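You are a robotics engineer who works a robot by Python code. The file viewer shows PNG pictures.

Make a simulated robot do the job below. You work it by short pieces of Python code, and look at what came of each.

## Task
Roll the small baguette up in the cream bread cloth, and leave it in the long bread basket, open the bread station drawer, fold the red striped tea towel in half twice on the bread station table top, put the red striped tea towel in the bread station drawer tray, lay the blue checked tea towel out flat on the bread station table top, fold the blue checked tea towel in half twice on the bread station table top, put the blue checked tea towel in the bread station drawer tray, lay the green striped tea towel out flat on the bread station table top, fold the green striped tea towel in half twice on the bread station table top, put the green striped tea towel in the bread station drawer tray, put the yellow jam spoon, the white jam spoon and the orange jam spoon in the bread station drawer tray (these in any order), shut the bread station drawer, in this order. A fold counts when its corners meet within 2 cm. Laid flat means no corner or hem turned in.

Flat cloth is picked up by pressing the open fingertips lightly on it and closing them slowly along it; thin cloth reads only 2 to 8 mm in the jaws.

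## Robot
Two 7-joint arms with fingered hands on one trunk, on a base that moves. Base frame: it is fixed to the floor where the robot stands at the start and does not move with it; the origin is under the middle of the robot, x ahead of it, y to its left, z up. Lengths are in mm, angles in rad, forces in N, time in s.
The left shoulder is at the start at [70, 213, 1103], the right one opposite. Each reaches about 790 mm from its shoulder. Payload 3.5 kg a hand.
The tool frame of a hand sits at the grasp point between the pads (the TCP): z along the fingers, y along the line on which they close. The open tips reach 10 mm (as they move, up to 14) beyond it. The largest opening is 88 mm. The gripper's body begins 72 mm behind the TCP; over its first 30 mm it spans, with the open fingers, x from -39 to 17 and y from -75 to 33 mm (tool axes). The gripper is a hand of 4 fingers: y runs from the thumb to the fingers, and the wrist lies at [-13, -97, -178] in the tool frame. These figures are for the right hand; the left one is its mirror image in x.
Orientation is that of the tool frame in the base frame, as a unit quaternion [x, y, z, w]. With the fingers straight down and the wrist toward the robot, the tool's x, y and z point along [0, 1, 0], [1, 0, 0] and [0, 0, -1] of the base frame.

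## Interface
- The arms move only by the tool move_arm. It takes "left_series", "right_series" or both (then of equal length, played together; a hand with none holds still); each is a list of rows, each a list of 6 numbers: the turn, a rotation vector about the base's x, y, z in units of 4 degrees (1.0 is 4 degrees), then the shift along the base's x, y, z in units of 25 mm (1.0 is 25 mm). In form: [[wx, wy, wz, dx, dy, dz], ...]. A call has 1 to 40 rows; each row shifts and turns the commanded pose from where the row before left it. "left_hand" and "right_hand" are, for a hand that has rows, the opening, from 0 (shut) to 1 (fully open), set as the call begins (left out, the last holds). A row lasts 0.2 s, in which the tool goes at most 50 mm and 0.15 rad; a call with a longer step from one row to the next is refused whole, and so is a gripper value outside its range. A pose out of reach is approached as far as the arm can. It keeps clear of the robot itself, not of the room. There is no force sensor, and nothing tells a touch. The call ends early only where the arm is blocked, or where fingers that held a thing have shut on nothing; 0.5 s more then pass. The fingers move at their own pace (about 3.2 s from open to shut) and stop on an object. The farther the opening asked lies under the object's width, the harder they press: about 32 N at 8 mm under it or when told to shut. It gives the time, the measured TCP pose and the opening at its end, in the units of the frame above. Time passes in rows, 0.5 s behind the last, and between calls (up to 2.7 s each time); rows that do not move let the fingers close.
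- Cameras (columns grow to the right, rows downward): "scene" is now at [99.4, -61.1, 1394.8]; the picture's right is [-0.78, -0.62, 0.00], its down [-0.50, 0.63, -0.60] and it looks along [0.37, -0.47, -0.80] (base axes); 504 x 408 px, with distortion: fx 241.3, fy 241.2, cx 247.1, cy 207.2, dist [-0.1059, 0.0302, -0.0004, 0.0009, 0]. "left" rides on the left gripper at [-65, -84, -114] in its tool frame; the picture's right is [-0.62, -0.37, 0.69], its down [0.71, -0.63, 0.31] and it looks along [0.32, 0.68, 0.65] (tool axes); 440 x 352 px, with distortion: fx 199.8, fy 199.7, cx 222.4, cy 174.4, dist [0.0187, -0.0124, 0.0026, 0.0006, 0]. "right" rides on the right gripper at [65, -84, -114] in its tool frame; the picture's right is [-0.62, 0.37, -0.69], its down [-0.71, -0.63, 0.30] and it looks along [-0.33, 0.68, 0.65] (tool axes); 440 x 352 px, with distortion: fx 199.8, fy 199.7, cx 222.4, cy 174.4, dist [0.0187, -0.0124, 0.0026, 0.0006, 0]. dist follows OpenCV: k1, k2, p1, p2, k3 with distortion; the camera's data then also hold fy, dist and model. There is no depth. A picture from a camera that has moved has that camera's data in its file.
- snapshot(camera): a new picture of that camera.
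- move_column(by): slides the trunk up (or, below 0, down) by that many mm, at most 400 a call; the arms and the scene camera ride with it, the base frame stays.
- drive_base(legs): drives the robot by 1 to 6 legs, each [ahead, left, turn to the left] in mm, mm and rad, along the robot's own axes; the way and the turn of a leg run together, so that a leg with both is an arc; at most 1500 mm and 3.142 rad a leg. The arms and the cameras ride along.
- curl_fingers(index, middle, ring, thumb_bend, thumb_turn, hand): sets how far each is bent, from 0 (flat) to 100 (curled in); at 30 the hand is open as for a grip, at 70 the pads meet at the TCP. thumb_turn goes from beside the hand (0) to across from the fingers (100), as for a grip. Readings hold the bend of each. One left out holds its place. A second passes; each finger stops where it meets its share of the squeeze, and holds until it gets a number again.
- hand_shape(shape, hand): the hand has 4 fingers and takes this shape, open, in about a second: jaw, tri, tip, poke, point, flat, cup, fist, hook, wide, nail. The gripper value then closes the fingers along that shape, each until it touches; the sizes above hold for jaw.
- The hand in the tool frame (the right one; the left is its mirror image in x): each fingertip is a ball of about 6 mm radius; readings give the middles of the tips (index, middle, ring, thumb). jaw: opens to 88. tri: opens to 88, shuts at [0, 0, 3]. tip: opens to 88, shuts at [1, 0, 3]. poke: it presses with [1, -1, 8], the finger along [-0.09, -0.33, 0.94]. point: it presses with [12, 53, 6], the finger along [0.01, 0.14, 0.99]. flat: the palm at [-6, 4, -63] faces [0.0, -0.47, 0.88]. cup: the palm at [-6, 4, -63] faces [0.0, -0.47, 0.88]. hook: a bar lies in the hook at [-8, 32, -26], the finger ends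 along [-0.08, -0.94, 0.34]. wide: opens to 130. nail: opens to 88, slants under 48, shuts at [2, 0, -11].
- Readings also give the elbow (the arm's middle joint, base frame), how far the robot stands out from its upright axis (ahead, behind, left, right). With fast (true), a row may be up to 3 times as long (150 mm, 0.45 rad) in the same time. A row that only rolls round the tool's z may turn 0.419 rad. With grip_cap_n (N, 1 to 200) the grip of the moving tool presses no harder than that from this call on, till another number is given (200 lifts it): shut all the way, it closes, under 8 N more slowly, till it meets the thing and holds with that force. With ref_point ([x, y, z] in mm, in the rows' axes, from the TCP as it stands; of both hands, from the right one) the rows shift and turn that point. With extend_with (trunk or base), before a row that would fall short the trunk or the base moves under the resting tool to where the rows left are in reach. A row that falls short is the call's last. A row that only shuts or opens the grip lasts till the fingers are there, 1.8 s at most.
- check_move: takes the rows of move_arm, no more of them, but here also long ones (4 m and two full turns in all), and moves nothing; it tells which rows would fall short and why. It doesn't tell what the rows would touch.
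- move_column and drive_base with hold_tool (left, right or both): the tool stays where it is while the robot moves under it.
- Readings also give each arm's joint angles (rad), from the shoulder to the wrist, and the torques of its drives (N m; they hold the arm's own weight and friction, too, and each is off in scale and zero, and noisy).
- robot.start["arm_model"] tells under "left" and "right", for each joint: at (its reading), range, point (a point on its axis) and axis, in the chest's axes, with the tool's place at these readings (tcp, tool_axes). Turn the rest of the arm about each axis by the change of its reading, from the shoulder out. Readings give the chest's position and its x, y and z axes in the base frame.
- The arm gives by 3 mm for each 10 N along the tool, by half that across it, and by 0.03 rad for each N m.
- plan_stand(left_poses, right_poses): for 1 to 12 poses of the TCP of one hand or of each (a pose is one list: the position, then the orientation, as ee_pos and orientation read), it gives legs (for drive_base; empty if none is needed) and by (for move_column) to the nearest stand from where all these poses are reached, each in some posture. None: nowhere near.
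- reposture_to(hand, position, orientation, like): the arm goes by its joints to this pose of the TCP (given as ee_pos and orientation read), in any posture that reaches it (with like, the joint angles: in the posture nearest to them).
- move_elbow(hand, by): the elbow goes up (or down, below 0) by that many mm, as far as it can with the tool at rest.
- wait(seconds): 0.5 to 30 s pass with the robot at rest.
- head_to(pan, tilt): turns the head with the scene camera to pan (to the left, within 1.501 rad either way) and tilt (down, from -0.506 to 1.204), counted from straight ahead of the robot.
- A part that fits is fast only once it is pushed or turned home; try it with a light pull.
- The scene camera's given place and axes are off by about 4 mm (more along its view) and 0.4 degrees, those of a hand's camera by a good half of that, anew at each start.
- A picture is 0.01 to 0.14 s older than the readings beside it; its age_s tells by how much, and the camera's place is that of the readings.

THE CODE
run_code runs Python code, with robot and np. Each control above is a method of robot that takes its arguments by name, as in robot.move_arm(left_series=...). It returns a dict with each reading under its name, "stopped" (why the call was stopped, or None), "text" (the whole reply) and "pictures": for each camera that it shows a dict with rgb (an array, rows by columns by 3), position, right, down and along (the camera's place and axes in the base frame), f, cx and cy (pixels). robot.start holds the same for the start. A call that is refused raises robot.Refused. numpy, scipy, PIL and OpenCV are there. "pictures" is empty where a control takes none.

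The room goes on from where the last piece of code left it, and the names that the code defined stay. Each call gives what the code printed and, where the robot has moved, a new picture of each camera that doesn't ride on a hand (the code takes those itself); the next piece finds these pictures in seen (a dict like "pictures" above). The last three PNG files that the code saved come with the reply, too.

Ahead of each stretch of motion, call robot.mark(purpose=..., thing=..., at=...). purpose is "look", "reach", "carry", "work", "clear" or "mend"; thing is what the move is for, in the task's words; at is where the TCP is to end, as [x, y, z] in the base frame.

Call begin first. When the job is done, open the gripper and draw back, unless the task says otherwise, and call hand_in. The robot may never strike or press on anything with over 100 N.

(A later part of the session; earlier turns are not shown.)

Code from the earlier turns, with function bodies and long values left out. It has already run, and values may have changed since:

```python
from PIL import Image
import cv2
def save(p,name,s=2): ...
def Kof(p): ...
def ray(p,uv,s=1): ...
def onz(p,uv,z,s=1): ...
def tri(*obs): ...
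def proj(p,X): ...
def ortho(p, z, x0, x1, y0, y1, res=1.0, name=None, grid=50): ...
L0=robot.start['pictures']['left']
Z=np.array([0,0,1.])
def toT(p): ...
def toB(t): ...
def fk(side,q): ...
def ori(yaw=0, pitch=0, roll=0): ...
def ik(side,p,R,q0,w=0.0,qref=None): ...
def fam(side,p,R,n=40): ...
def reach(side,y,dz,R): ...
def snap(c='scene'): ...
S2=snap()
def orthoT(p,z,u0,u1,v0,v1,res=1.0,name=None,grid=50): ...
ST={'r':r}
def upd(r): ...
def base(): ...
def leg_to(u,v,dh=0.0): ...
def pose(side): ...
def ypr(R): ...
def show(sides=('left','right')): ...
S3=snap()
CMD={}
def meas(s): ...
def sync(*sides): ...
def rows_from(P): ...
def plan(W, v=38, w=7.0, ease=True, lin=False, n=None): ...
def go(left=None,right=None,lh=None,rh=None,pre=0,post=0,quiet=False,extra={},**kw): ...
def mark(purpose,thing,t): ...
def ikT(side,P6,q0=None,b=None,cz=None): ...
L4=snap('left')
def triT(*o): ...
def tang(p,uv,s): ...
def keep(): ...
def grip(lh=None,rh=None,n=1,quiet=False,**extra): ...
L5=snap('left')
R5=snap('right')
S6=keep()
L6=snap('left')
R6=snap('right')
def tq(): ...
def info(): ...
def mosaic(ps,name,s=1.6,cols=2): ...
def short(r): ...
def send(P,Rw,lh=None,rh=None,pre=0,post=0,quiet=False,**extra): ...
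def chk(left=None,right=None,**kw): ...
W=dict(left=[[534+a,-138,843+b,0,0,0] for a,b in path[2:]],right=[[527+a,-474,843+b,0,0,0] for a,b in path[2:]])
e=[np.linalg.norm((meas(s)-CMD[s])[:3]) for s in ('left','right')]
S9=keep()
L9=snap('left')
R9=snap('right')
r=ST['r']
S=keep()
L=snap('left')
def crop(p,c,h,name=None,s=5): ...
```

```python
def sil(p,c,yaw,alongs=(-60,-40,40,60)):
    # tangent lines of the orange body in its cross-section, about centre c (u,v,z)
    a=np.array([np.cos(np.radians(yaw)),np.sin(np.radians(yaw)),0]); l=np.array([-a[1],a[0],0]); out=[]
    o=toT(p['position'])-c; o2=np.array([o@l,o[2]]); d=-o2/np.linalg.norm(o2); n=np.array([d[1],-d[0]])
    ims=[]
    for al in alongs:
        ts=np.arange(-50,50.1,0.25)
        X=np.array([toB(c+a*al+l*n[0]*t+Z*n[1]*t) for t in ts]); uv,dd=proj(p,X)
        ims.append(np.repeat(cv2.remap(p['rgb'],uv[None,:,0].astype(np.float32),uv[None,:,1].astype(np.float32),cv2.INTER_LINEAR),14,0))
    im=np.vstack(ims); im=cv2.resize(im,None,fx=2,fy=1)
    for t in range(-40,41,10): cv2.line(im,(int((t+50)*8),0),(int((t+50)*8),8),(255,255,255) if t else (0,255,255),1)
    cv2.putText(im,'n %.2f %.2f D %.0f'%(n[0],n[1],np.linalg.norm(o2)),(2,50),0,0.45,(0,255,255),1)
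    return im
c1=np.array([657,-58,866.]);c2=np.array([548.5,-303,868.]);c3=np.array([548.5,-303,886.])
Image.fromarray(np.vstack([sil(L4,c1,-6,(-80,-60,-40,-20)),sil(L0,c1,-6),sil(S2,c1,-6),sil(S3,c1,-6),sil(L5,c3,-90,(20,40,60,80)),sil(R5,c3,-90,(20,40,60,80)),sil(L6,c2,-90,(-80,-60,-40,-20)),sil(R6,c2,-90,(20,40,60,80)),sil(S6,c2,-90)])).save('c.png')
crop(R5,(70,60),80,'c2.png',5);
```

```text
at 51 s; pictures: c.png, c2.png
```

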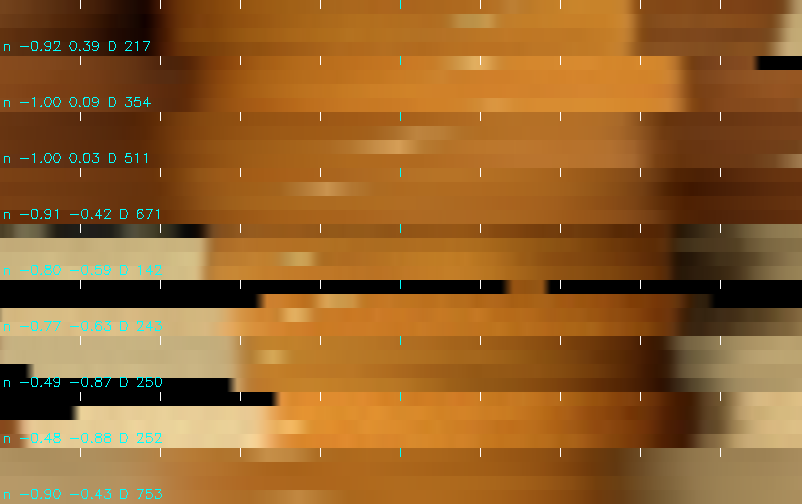

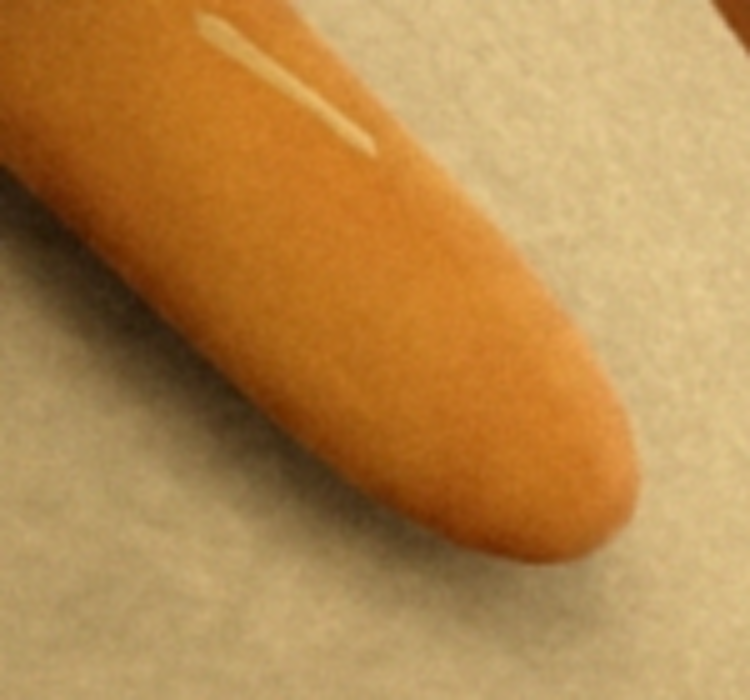

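```python
def T(p,uv,z=843,s=1): return toT(onz(p,uv,z,s)).round(1)
print(T(L9,(478,259),843,2),T(R9,(1317-880,291),843,2))
print('flap',T(R9,(1160-880,400),862,2),T(R9,(1127-880,445),862,2))
print('near fold',T(L9,(715,527),850,2),T(R9,(1070-880,580),850,2))
a=orthoT(L9,843,480,850,-560,-60,0.6);b=orthoT(R9,843,480,850,-560,-60,0.6);Image.fromarray(np.vstack([a,b])).save('o1.png')
for yaw in (0,30,45):
    print(yaw,chk(left=[[680,-120,900,yaw*0.7,0,0],[735,-135,852,yaw,0,0]],right=[[680,-500,900,-yaw*0.7,0,0],[725,-490,852,-yaw,0,0]]))
```

```text
[ 749.8 -127.5  843. ] [ 736.4 -515.2  843. ]
flap [ 566.4 -476.6  862. ] [ 540.9 -479.2  862. ]
near fold [ 513.3 -127.6  850. ] [ 492.4 -500.1  850. ]
7 rows: every row is in reach
0 True
7 rows: every row is in reach
30 True
8 rows: every row is in reach
45 True
at 51 s; pictures: scene, o1.png
```

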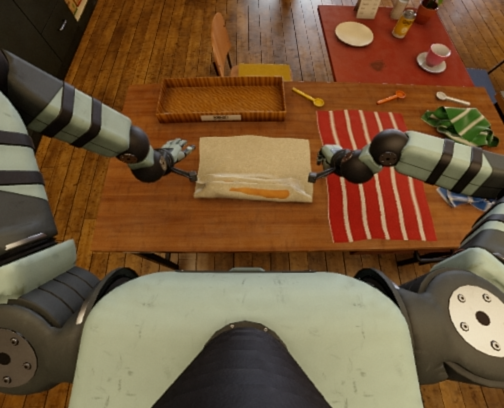

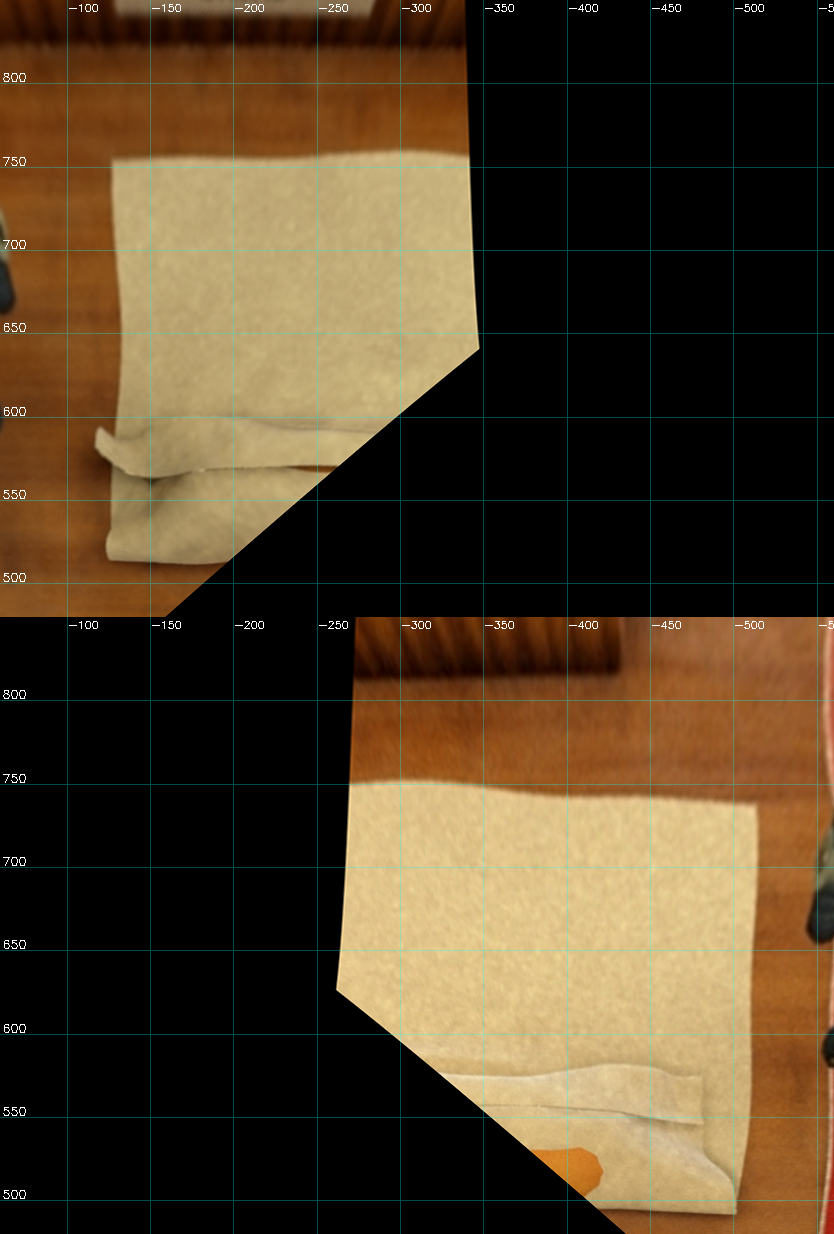

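```python
mark("reach","cream bread cloth",[746,-153,880])
upd(robot.drive_base(legs=[leg_to(160,-285)])); 
upd(robot.move_column(by=-45)); sync(); show()
upd(robot.hand_shape(shape='tip',hand='left')); print(ST['r']['left_fingertips'],ST['r']['left_bend'])
W=dict(left=[[700,-140,900,-50,0,0],[746,-153,872,-90,0,0]],right=[[690,-495,900,50,0,0],[730,-487,872,90,0,0]])
chk(**W)
chk(left=W['left']+[[746,-153,848,-90,0,0],[680,-153,950,-90,0,0],[560,-153,975,-90,0,0],[470,-153,860,-90,0,0]],right=W['right']+[[730,-487,848,90,0,0],[665,-487,950,90,0,0],[545,-487,975,90,0,0],[455,-487,860,90,0,0]])
```

```text
t 54.0 stopped None base [ 165.3  -287.74   -0.  ] chest z 1226.8
  left [623.4 -97.7 894.4] ypr [0.3 0.5 0.2] gap 80.6 bend [0.0, 0.0, 1.0, 70.0, 0.0] elbow [ 491.   23. 1341.] q [ 2.09  0.38  0.35  2.17  0.4   0.69 -0.15]
  right [ 616.9 -507.6  895.4] ypr [ 0.4 -0.1 -0.1] gap 26.7 bend [58.0, 58.0, 58.0, 58.0, 100.0] elbow [ 409. -739. 1191.] q [ 1.39  1.02  1.42  2.16  0.97  0.8  -0.67]
[[-1.5, 49.1, 2.2], [6.8, -1.9, -34.1], [21.3, -6.5, -42.2], [-10.0, -43.0, 3.0]] [31.0, 89.0, 92.0, 33.0, 90.0]
14 rows: every row is in reach
28 rows: every row is in reach
at 55 s; pictures: scene
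```

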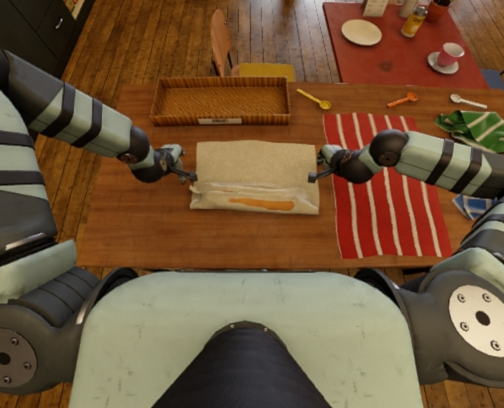

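```python
go(**W,lh=0.38,rh=0.38)
print(ST['r']['left_fingertips'],ST['r']['right_fingertips'])
S10=keep();L10=snap('left');R10=snap('right');mosaic([L10,R10],'m.png',2)
a=orthoT(L10,843,620,820,-560,-60,0.5);b=orthoT(R10,843,620,820,-560,-60,0.5);Image.fromarray(np.vstack([a,b])).save('o1.png')
```

```text
t 58.4 stopped None base [ 165.3  -287.74   -0.  ] chest z 1225.1
  left [ 747.4 -152.6  871.3] ypr [-90.1   0.   -0.1] gap 32.5 bend [54.0, 93.0, 95.0, 55.0, 100.0] elbow [ 525.  -13. 1222.] q [ 1.66  0.25  0.31  0.91 -0.45 -0.83 -1.44]
  right [ 730.8 -486.1  871.2] ypr [90.   0.2  0.1] gap 32.1 bend [55.0, 55.0, 55.0, 57.0, 100.0] elbow [ 503. -627. 1201.] q [ 1.53  0.52  1.06  0.93  0.69 -0.82 -2.42]
   err left [ 1.4  0.4 -0.7 -0.1  0.  -0.1]
   err right [ 0.8  0.9 -0.8  0.   0.2  0.1]
[[-0.6, 22.2, 3.4], [6.9, -2.7, -39.4], [21.1, -6.6, -47.8], [0.6, -23.1, 3.4]] [[5.0, 21.5, 2.8], [-9.4, 23.1, 2.9], [-22.7, 23.5, -0.3], [-0.1, -23.0, 1.5]]
at 58 s; pictures: scene, m.png, o1.png
```

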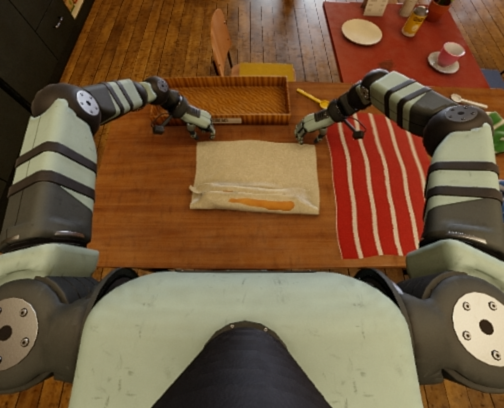

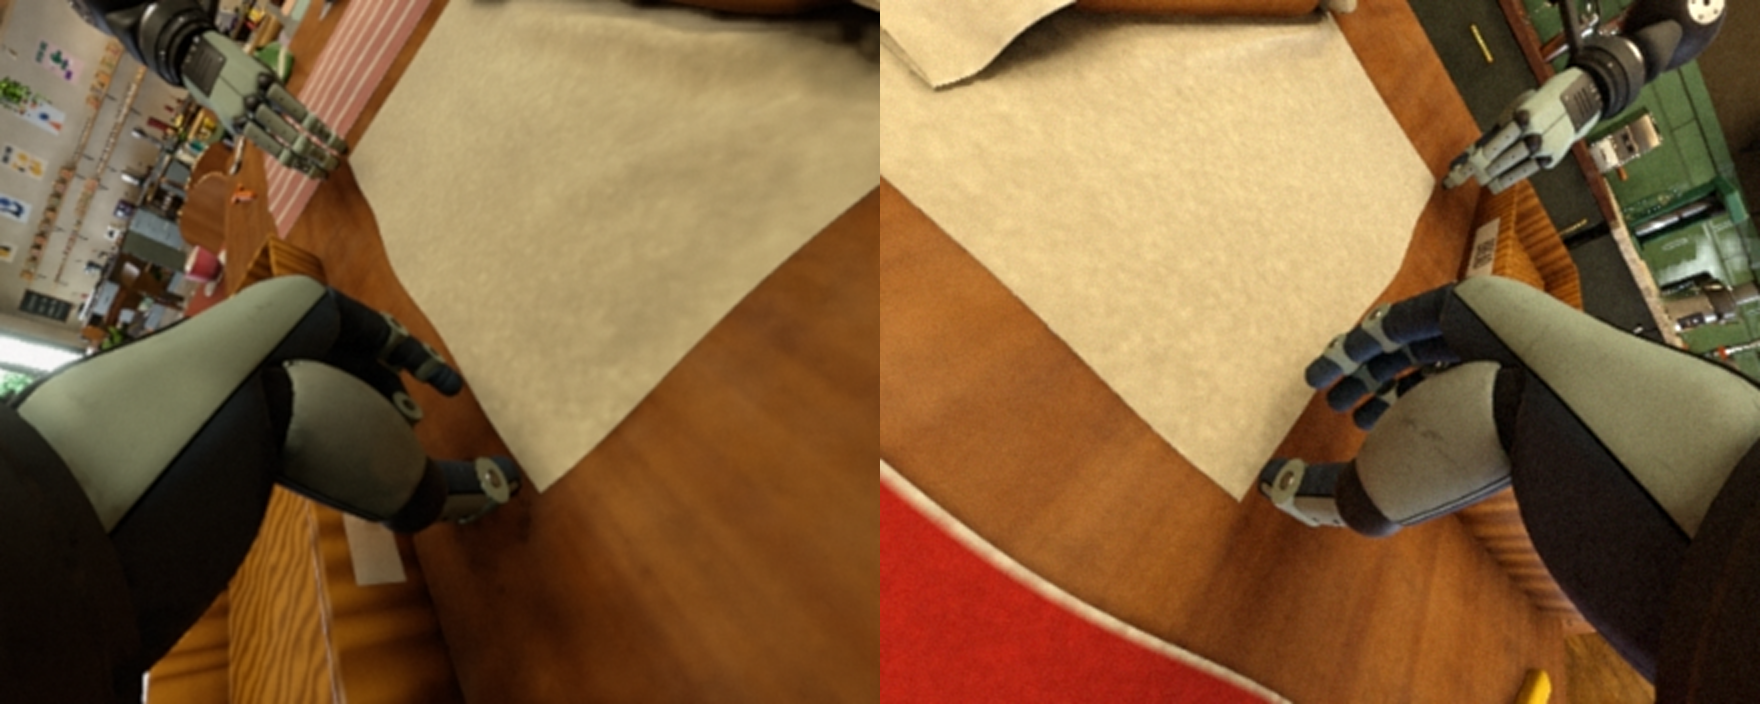

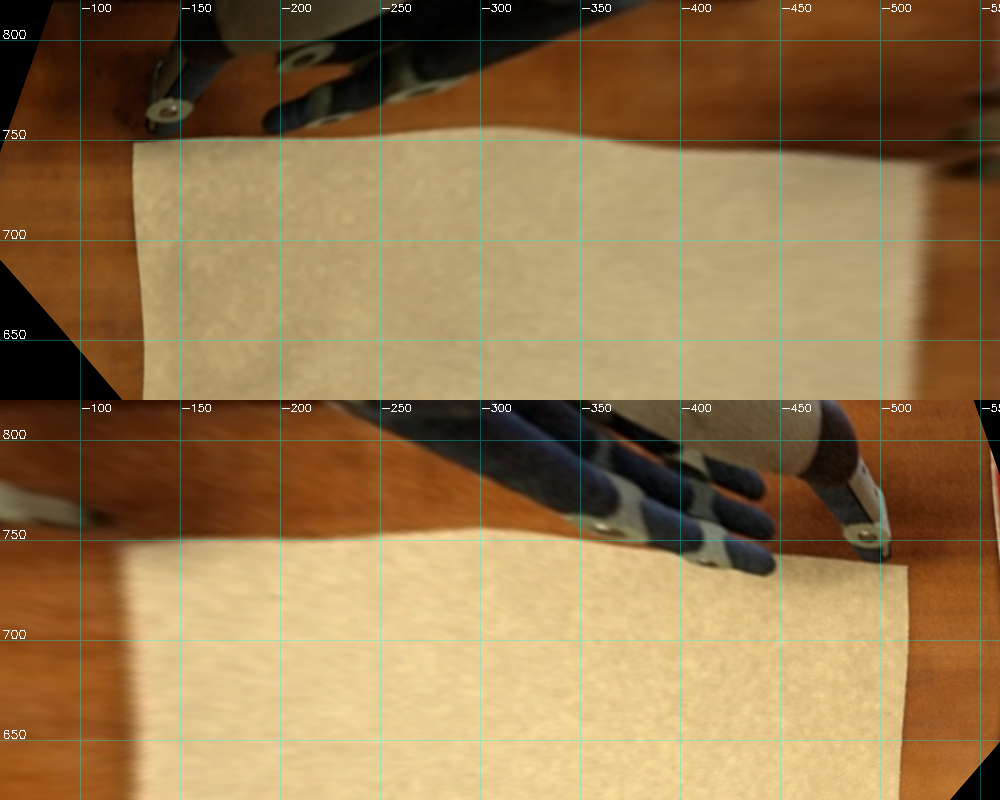

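```python
go(left=[[742,-154,849,-90,0,0]],right=[[731,-487,848.5,90,0,0]],v=12)
mark("work","cream bread cloth",[460,-153,860])
grip(lh=0,rh=0)
L7=snap('left');R7=snap('right')
go(left=[[730,-154,885,-90,0,0]],right=[[719,-487,885,90,0,0]],v=15)
L8=snap('left');R8=snap('right')
mosaic([L7,R7,L8,R8],'m.png')
```

```text
t 59.3 stopped None base [ 165.3  -287.74   -0.  ] chest z 1227.0
  left [ 744.2 -153.8  853. ] ypr [-90.   -0.    0.3] gap 33.0 bend [55.0, 93.0, 95.0, 55.0, 100.0] elbow [ 526.  -16. 1205.] q [ 1.59  0.24  0.32  0.86 -0.46 -0.82 -1.46]
  right [ 731.9 -485.9  851.6] ypr [89.9  0.2 -0.2] gap 33.0 bend [55.0, 55.0, 55.0, 55.0, 100.0] elbow [ 506. -614. 1183.] q [ 1.46  0.47  1.09  0.82  0.7  -0.83 -2.48]
   err left [ 2.2  0.2  4.   0.  -0.   0.3]
   err right [ 0.9  1.1  3.1 -0.1  0.2 -0.2]
t 62.0 stopped None base [ 165.3  -287.74   -0.  ] chest z 1226.4
  left [ 743.9 -155.4  852.4] ypr [-90.1   0.3   0.1] gap 6.7 bend [62.0, 96.0, 98.0, 70.0, 100.0] elbow [ 526.  -16. 1205.] q [ 1.59  0.24  0.32  0.86 -0.46 -0.82 -1.46]
  right [ 732.6 -484.5  851. ] ypr [90.   0.4 -0.1] gap 3.4 bend [66.0, 68.0, 68.0, 70.0, 100.0] elbow [ 507. -613. 1183.] q [ 1.46  0.47  1.09  0.82  0.7  -0.84 -2.48]
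   tips [[0.7, 14.9, 2.1], [6.8, -3.2, -43.0], [21.3, -5.5, -50.2], [0.5, 3.1, 1.5]] err [ 1.9 -1.4  3.4 -0.1  0.3  0.1]
   tips [[6.4, 11.4, 3.4], [-8.9, 10.0, 0.5], [-22.4, 7.1, 0.6], [0.5, 4.6, -0.2]] err [ 1.6  2.5  2.5  0.   0.4 -0.1]
t 63.4 stopped None base [ 165.3  -287.74   -0.  ] chest z 1226.6
  left [ 731.2 -154.   884.7] ypr [-90.  -0.   0.] gap 6.5 bend [62.0, 100.0, 100.0, 70.0, 100.0] elbow [ 523.   -9. 1251.] q [ 1.75  0.26  0.26  1.08 -0.47 -0.75 -1.45]
  right [ 720.  -485.7  884.6] ypr [90.   0.2  0.1] gap 2.1 bend [69.0, 69.0, 69.0, 70.0, 100.0] elbow [ 496. -642. 1209.] q [ 1.55  0.58  1.13  1.04  0.75 -0.75 -2.44]
   err left [ 1.2 -0.  -0.3  0.  -0.   0. ]
   err right [ 1.   1.3 -0.4  0.   0.2  0.1]
at 64 s; pictures: scene, m.png
```

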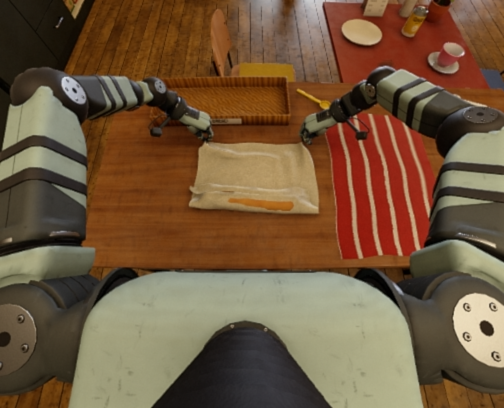

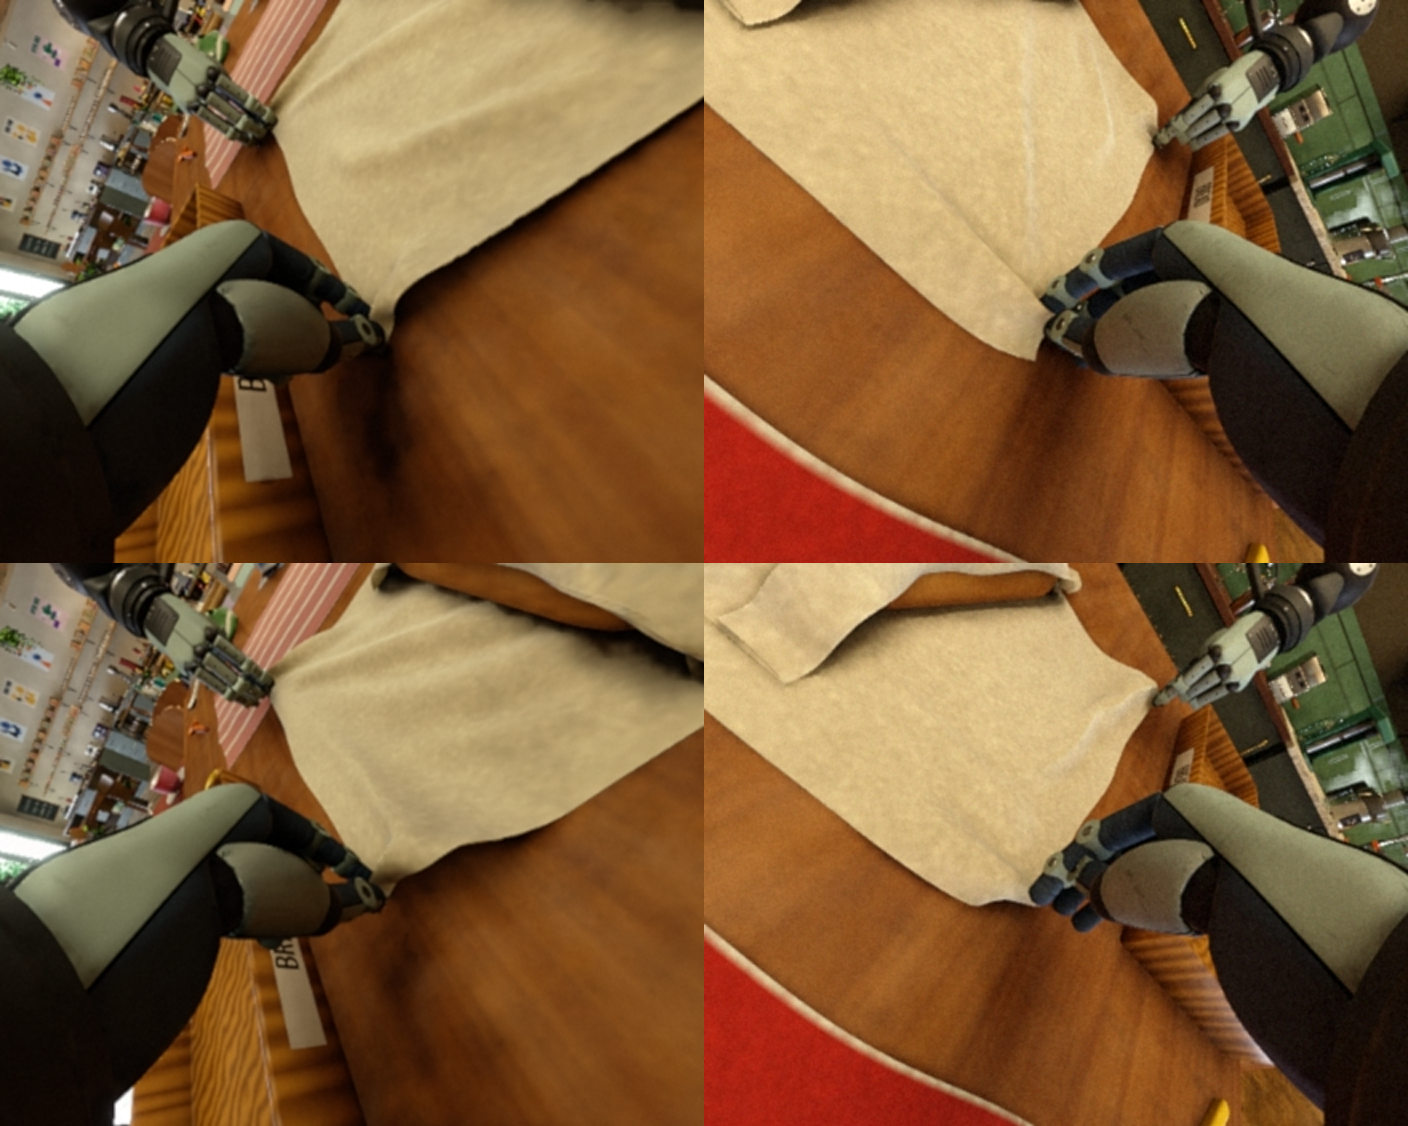

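```python
path=[(150,82),(70,135),(0,140),(-60,95),(-78,45),(-76,16)]
W=dict(left=[[546+a,-156,843+b,-90,0,0] for a,b in path],right=[[530+a,-483,843+b,90,0,0] for a,b in path])
if chk(**W,v=25):
    go(**W,v=25)
S9=keep();L9=snap('left');R9=snap('right');mosaic([L9,R9],'m.png',2)
orthoT(S9,860,330,850,-560,-60,0.6,'o1.png');
```

```text
17 rows: every row is in reach
STOPPED: stopped in row 9 (right hand): the held thing left the tool; the commanded pose is now the measured one []
t 66.8 stopped stopped in row 9 (right hand): the held thing left the tool; the commanded pose is now the measured one base [ 165.3  -287.74   -0.  ] chest z 1226.5
  left [ 571.7 -155.5  981. ] ypr [-90.1  -0.1  -0.1] gap 6.3 bend [62.0, 100.0, 100.0, 70.0, 100.0] elbow [ 450.   15. 1410.] q [ 2.38  0.32  0.05  2.06 -0.4  -0.4  -1.61]
  right [ 554.8 -482.6  980.9] ypr [90.   0.1  0.2] gap 0.0 bend [67.0, 71.0, 71.0, 70.0, 100.0] elbow [ 379. -761. 1245.] q [ 1.74  1.16  1.33  2.06  0.93 -0.41 -2.13]
Traceback (most recent call last):
  File "code35", line 5, in <module>
    go(**W,v=25)
    ~~^^^^^^^^^^
  File "code11", line 61, in go
    return send(P,Rw,lh,rh,pre,post,quiet,**extra)
  File "code26", line 16, in send
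    raise RuntimeError('move ended early')
RuntimeError: move ended early
at 67 s; pictures: scene
```

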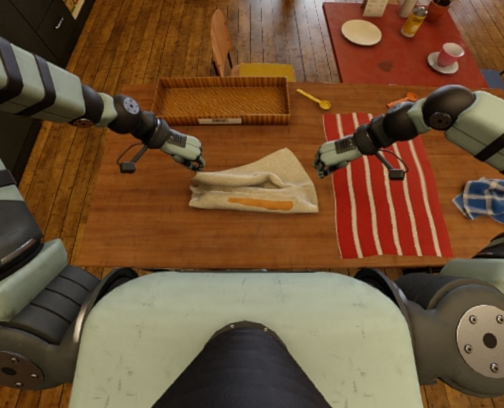

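```python
S9=keep();L9=snap('left');R9=snap('right');mosaic([L9,R9],'m.png',2)
orthoT(S9,850,330,850,-560,-60,0.6,'o1.png');
```

```text
at 70 s; pictures: m.png, o1.png
```

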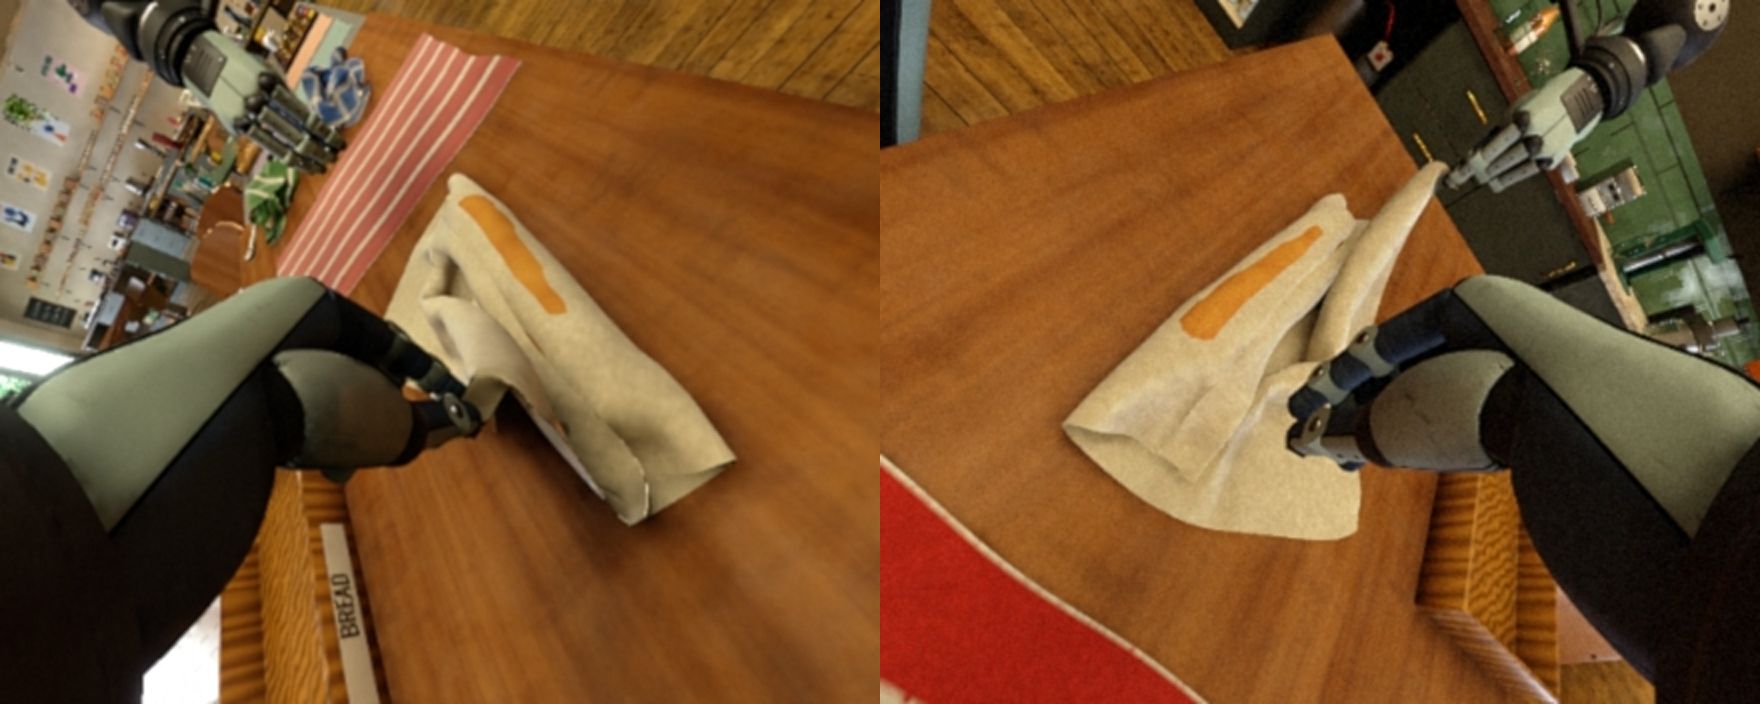

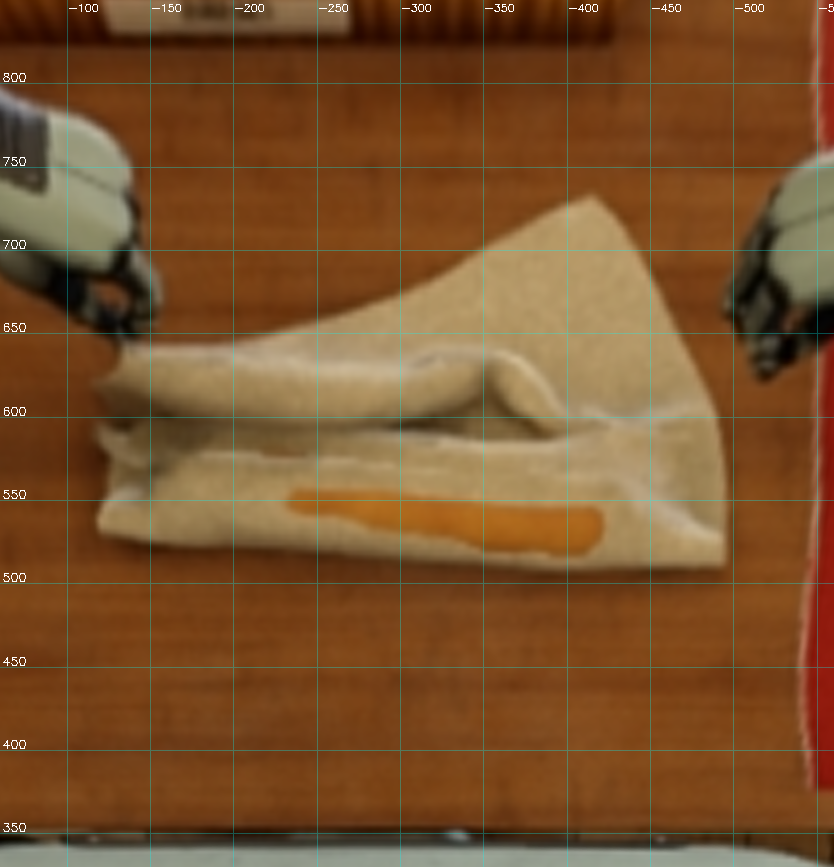

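```python
mark("mend","cream bread cloth",[706,-398,850])
upd(robot.hand_shape(shape='tip',hand='right')); sync()
W=dict(right=[[660,-430,930,102,0,0],[706,-398,872,112,0,0]])
if chk(**W,v=30): go(**W,rh=0.38,v=30)
R10=snap('right');mosaic([R10],'m.png',2,1)
orthoT(R10,843,560,820,-560,-260,0.4,'o1.png');
```

```text
9 rows: every row is in reach
t 74.4 stopped None base [ 165.3  -287.74   -0.  ] chest z 1226.6
  right [ 706.6 -398.5  871.5] ypr [112.    0.1  -0. ] gap 32.5 bend [54.0, 93.0, 95.0, 55.0, 100.0] elbow [ 525. -556. 1204.] q [ 1.55  0.26  0.96  0.86  0.74 -0.96 -2.61]
   err right [ 0.6 -0.5 -0.5 -0.   0.1 -0. ]
at 74 s; pictures: scene, m.png, o1.png
```

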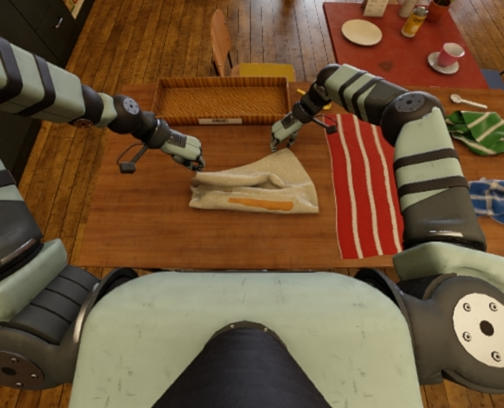

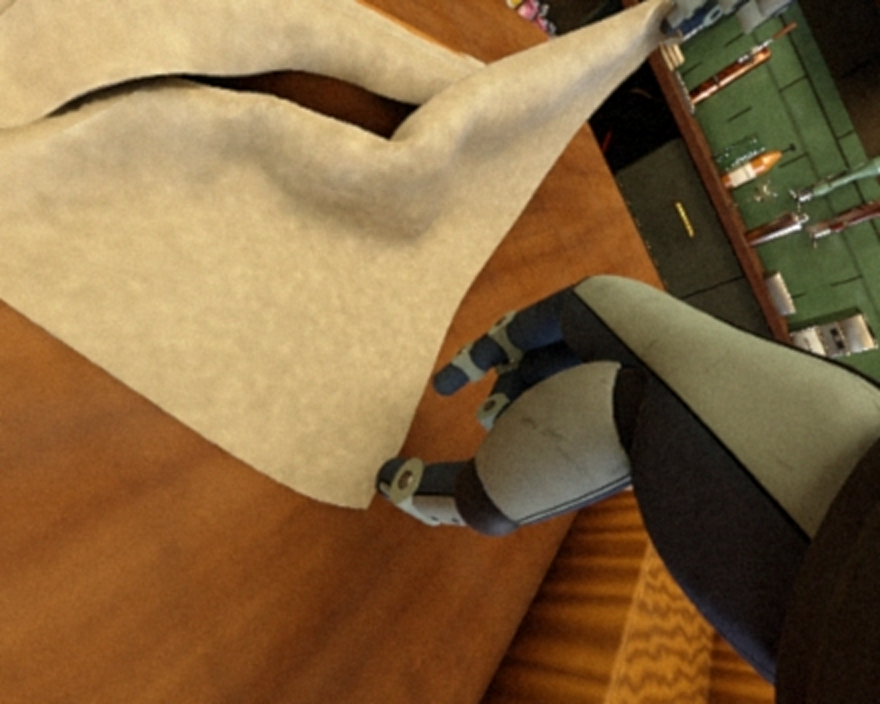

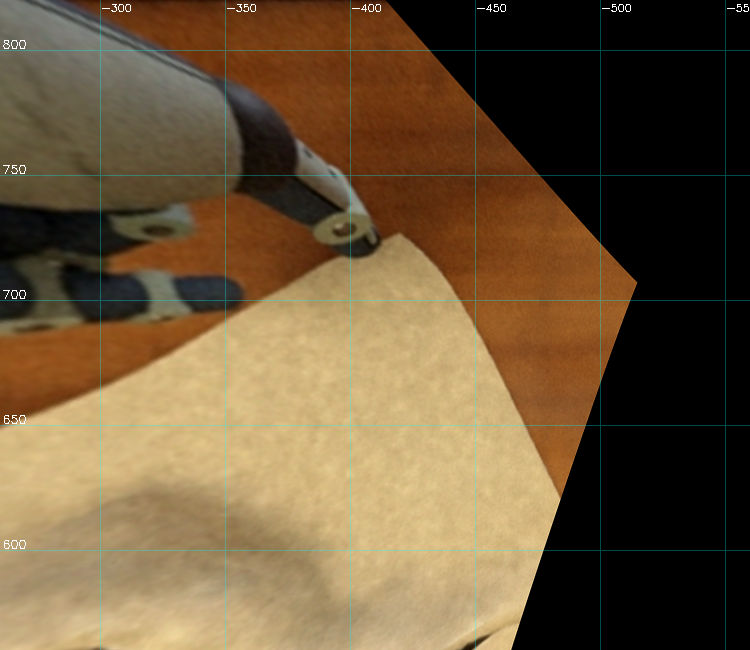

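```python
go(right=[[704,-401,849,114,0,0]],v=12,quiet=True)
grip(rh=0)
R7=snap('right')
W=dict(right=[[690,-425,885,108,0,0],[630,-470,945,96,0,0],[556,-482,981,90,0,0]])
if chk(**W,v=25): go(**W,v=25)
S9=keep();L9=snap('left');R9=snap('right');mosaic([R7,R7,L9,R9],'m.png',1.6)
```

```text
t 77.8 stopped None base [ 165.3  -287.74   -0.  ] chest z 1226.5
  right [ 704.9 -400.9  852.1] ypr [113.9  -0.   -0.3] gap 0.0 bend [69.0, 96.0, 98.0, 70.0, 100.0] elbow [ 526. -547. 1191.] q [ 1.51  0.22  0.92  0.79  0.69 -1.   -2.64]
   tips [[1.3, 2.9, 4.1], [-6.9, -2.7, -43.4], [-21.4, -6.3, -49.6], [0.3, -5.8, 2.9]] err [ 0.9  0.1  3.1 -0.1 -0.  -0.3]
10 rows: every row is in reach
t 80.5 stopped None base [ 165.3  -287.74   -0.  ] chest z 1225.0
  right [ 555.  -482.1  981.5] ypr [89.9  0.1 -0.1] gap 0.0 bend [69.0, 100.0, 100.0, 70.0, 100.0] elbow [ 379. -760. 1252.] q [ 1.82  1.15  1.24  2.06  0.88 -0.42 -2.11]
   err right [-1.  -0.1  0.5 -0.1  0.1 -0.1]
at 81 s; pictures: scene, m.png
```

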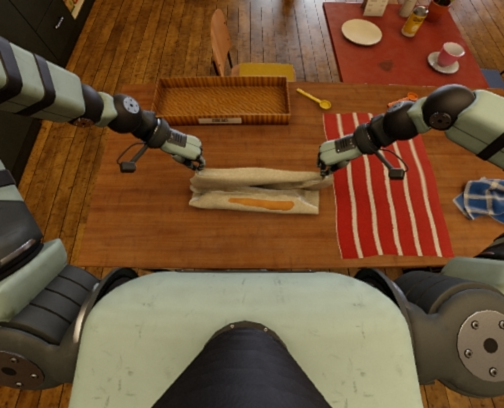

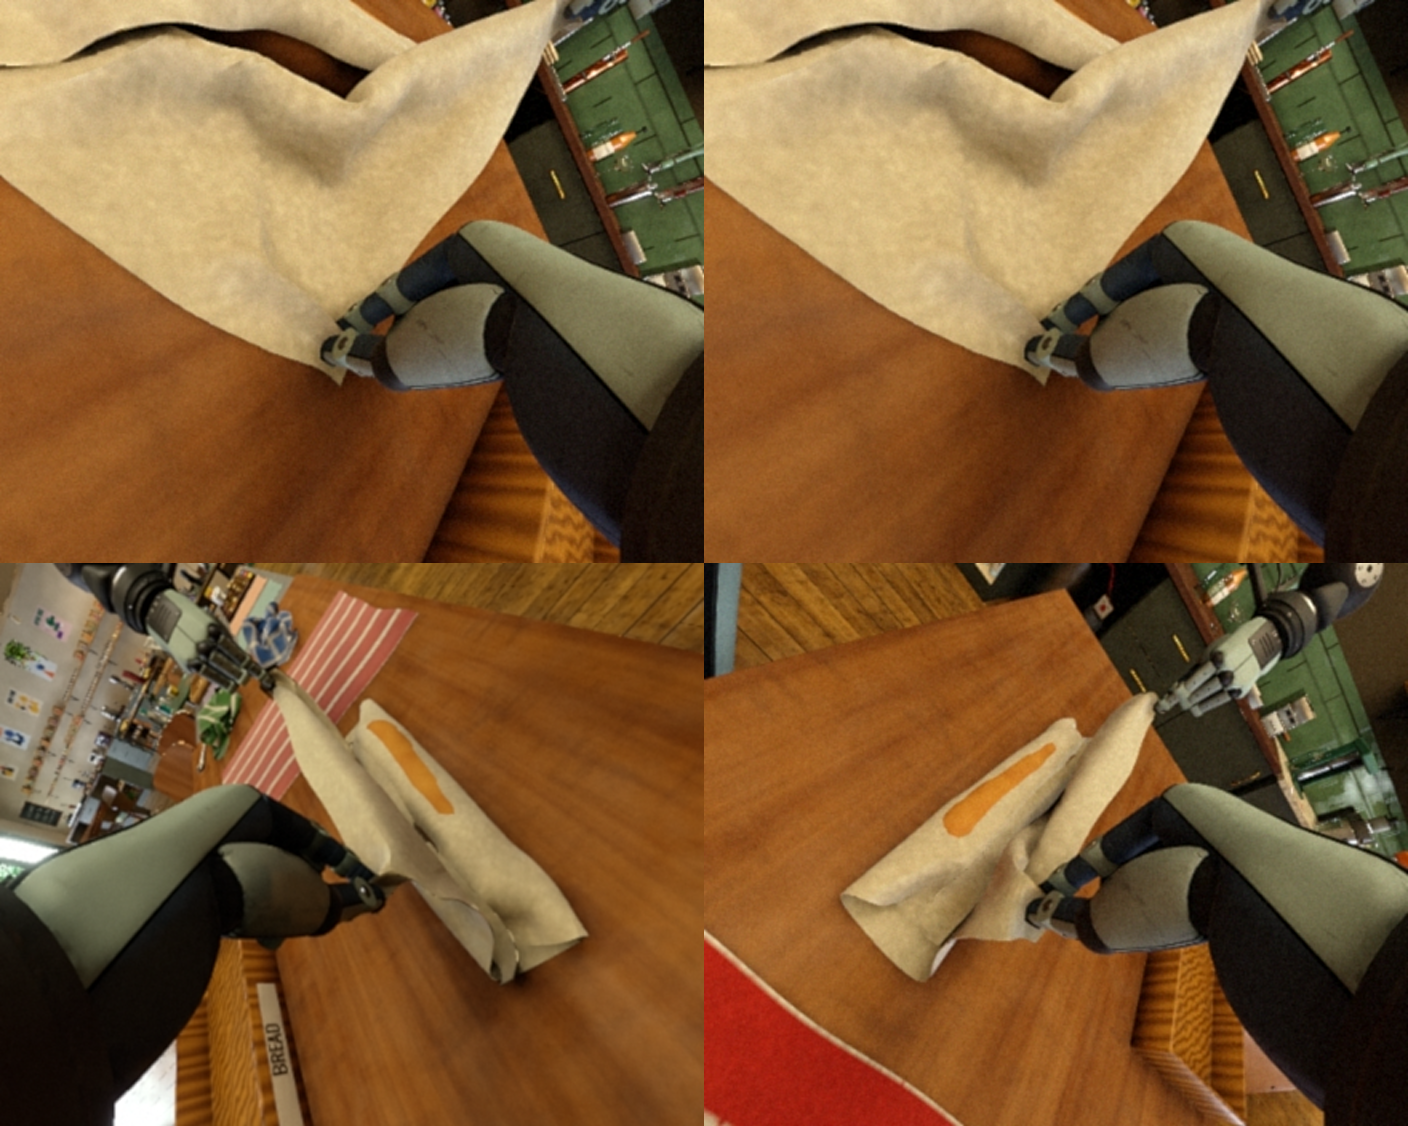

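```python
mark("work","cream bread cloth",[460,-155,862])
sync()
path=[(-15,146),(-65,110),(-88,58),(-84,22)]
W=dict(left=[[546+a,-153,843+b,-90,0,0] for a,b in path],right=[[532+a,-486,843+b,90,0,0] for a,b in path])
if chk(**W,v=22):
    go(**W,v=22)
S9=keep();L9=snap('left');R9=snap('right');mosaic([L9,R9],'m.png',2)
orthoT(S9,860,330,850,-560,-60,0.6,'o1.png');
```

```text
10 rows: every row is in reach
t 83.0 stopped None base [ 165.3  -287.74   -0.  ] chest z 1227.4
  left [ 461.3 -154.   865.5] ypr [-90.    0.1  -0.1] gap 6.5 bend [62.0, 100.0, 100.0, 70.0, 100.0] elbow [ 496.   34. 1318.] q [ 2.01  0.38  0.    2.27 -0.45  0.05 -1.98]
  right [ 448.4 -485.5  865.7] ypr [89.9  0.2  0. ] gap 0.0 bend [68.0, 100.0, 100.0, 70.0, 100.0] elbow [ 333. -781. 1206.] q [ 1.5   1.31  1.05  2.26  0.63 -0.07 -2.35]
   err left [-0.7 -1.   0.5  0.   0.1 -0.1]
   err right [ 0.4  0.5  0.7 -0.1  0.2  0. ]
at 83 s; pictures: scene, m.png, o1.png
```

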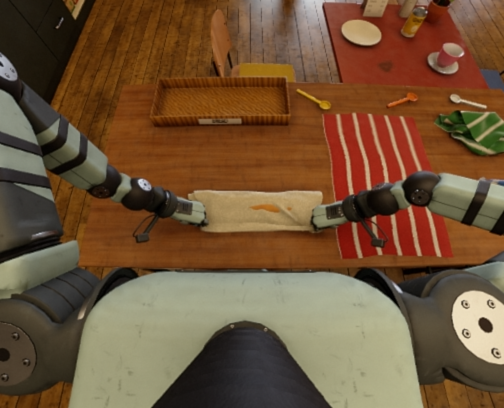

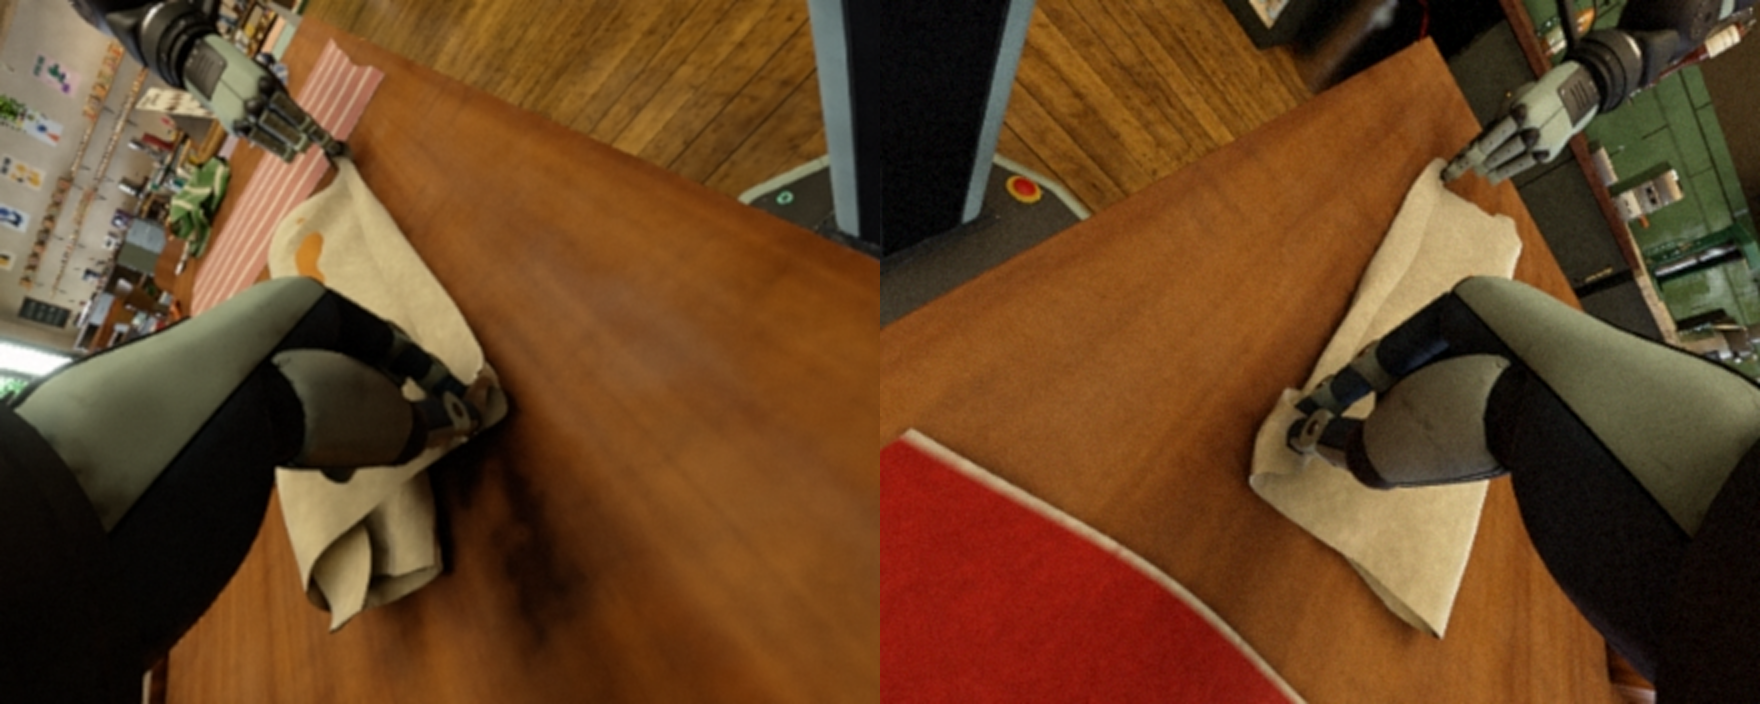

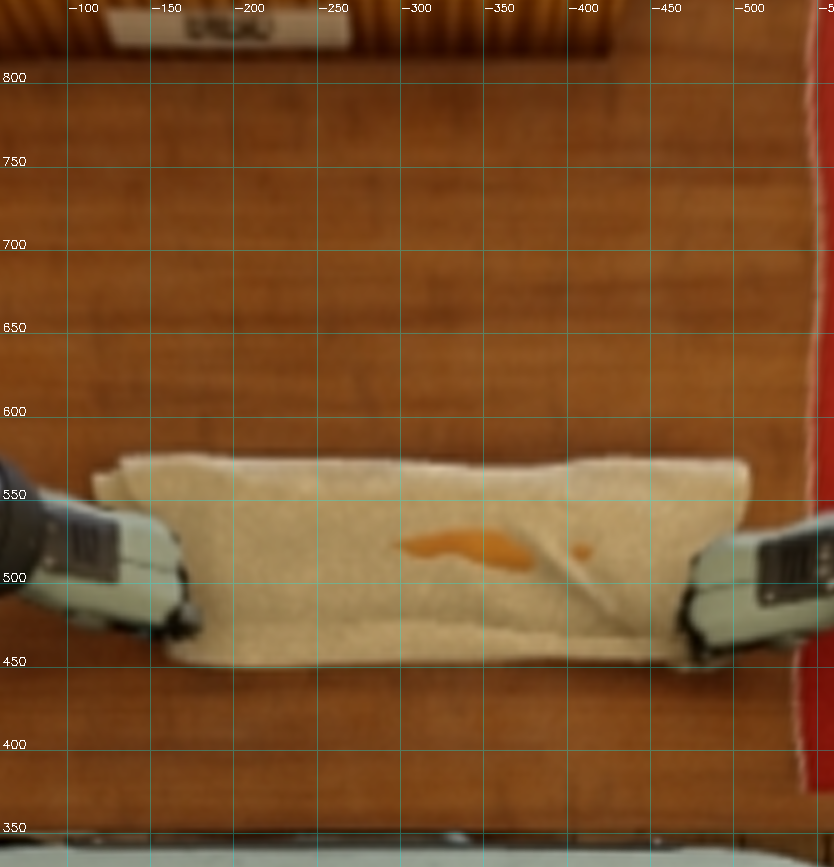

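```python
mark("clear","cream bread cloth",[480,-540,940])
grip(lh=0.35,rh=0.35,quiet=True)
go(left=[[455,-150,895,-90,0,0],[470,-170,950,-70,0,0]],right=[[442,-490,895,90,0,0],[470,-540,950,80,0,0]],v=25,quiet=True)
S9=keep();L9=snap('left');R9=snap('right');mosaic([L9,R9],'m.png',2)
orthoT(S9,865,330,850,-560,-60,0.6,'o1.png');
```

```text
STOPPED: None ['left hand out of reach, approached as far as the arm can: row 6 (row 6: joint 4 at its end (1 is at the shoulder); short by 4.0 mm and 0.035 rad)']
t 86.8 stopped None base [ 165.3  -287.74   -0.  ] chest z 1227.0
  left [ 469.2 -166.2  947.2] ypr [-71.8  -0.4  -0.1] gap 32.8 bend [56.0, 93.0, 95.0, 56.0, 100.0] elbow [ 457.   16. 1402.] q [ 2.34  0.31 -0.06  2.52 -0.48  0.21 -1.63]
  right [ 471.4 -540.3  949.6] ypr [80.  -0.3  0.2] gap 34.0 bend [56.0, 93.0, 95.0, 55.0, 100.0] elbow [ 266. -797. 1223.] q [ 1.78  1.56  1.19  2.32  0.93 -0.27 -2.18]
Traceback (most recent call last):
  File "code40", line 4, in <module>
    go(left=[[455,-150,895,-90,0,0],[470,-170,950,-70,0,0]],right=[[442,-490,895,90,0,0],[470,-540,950,80,0,0]],v=25,quiet=True)
    ~~^^^^^^^^^^^^^^^^^^^^^^^^^^^^^^^^^^^^^^^^^^^^^^^^^^^^^^^^^^^^^^^^^^^^^^^^^^^^^^^^^^^^^^^^^^^^^^^^^^^^^^^^^^^^^^^^^^^^^^^^^^
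  File "code11", line 61, in go
    return send(P,Rw,lh,rh,pre,post,quiet,**extra)
  File "code26", line 16, in send
    raise RuntimeError('move ended early')
RuntimeError: move ended early
at 87 s; pictures: scene
```

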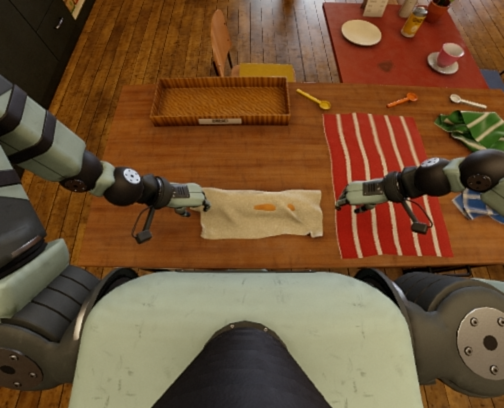

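```python
S9=keep();L9=snap('left');R9=snap('right');mosaic([L9,R9],'m.png',2)
orthoT(S9,865,330,850,-560,-60,0.6,'o1.png');
```

```text
at 87 s; pictures: m.png, o1.png
```

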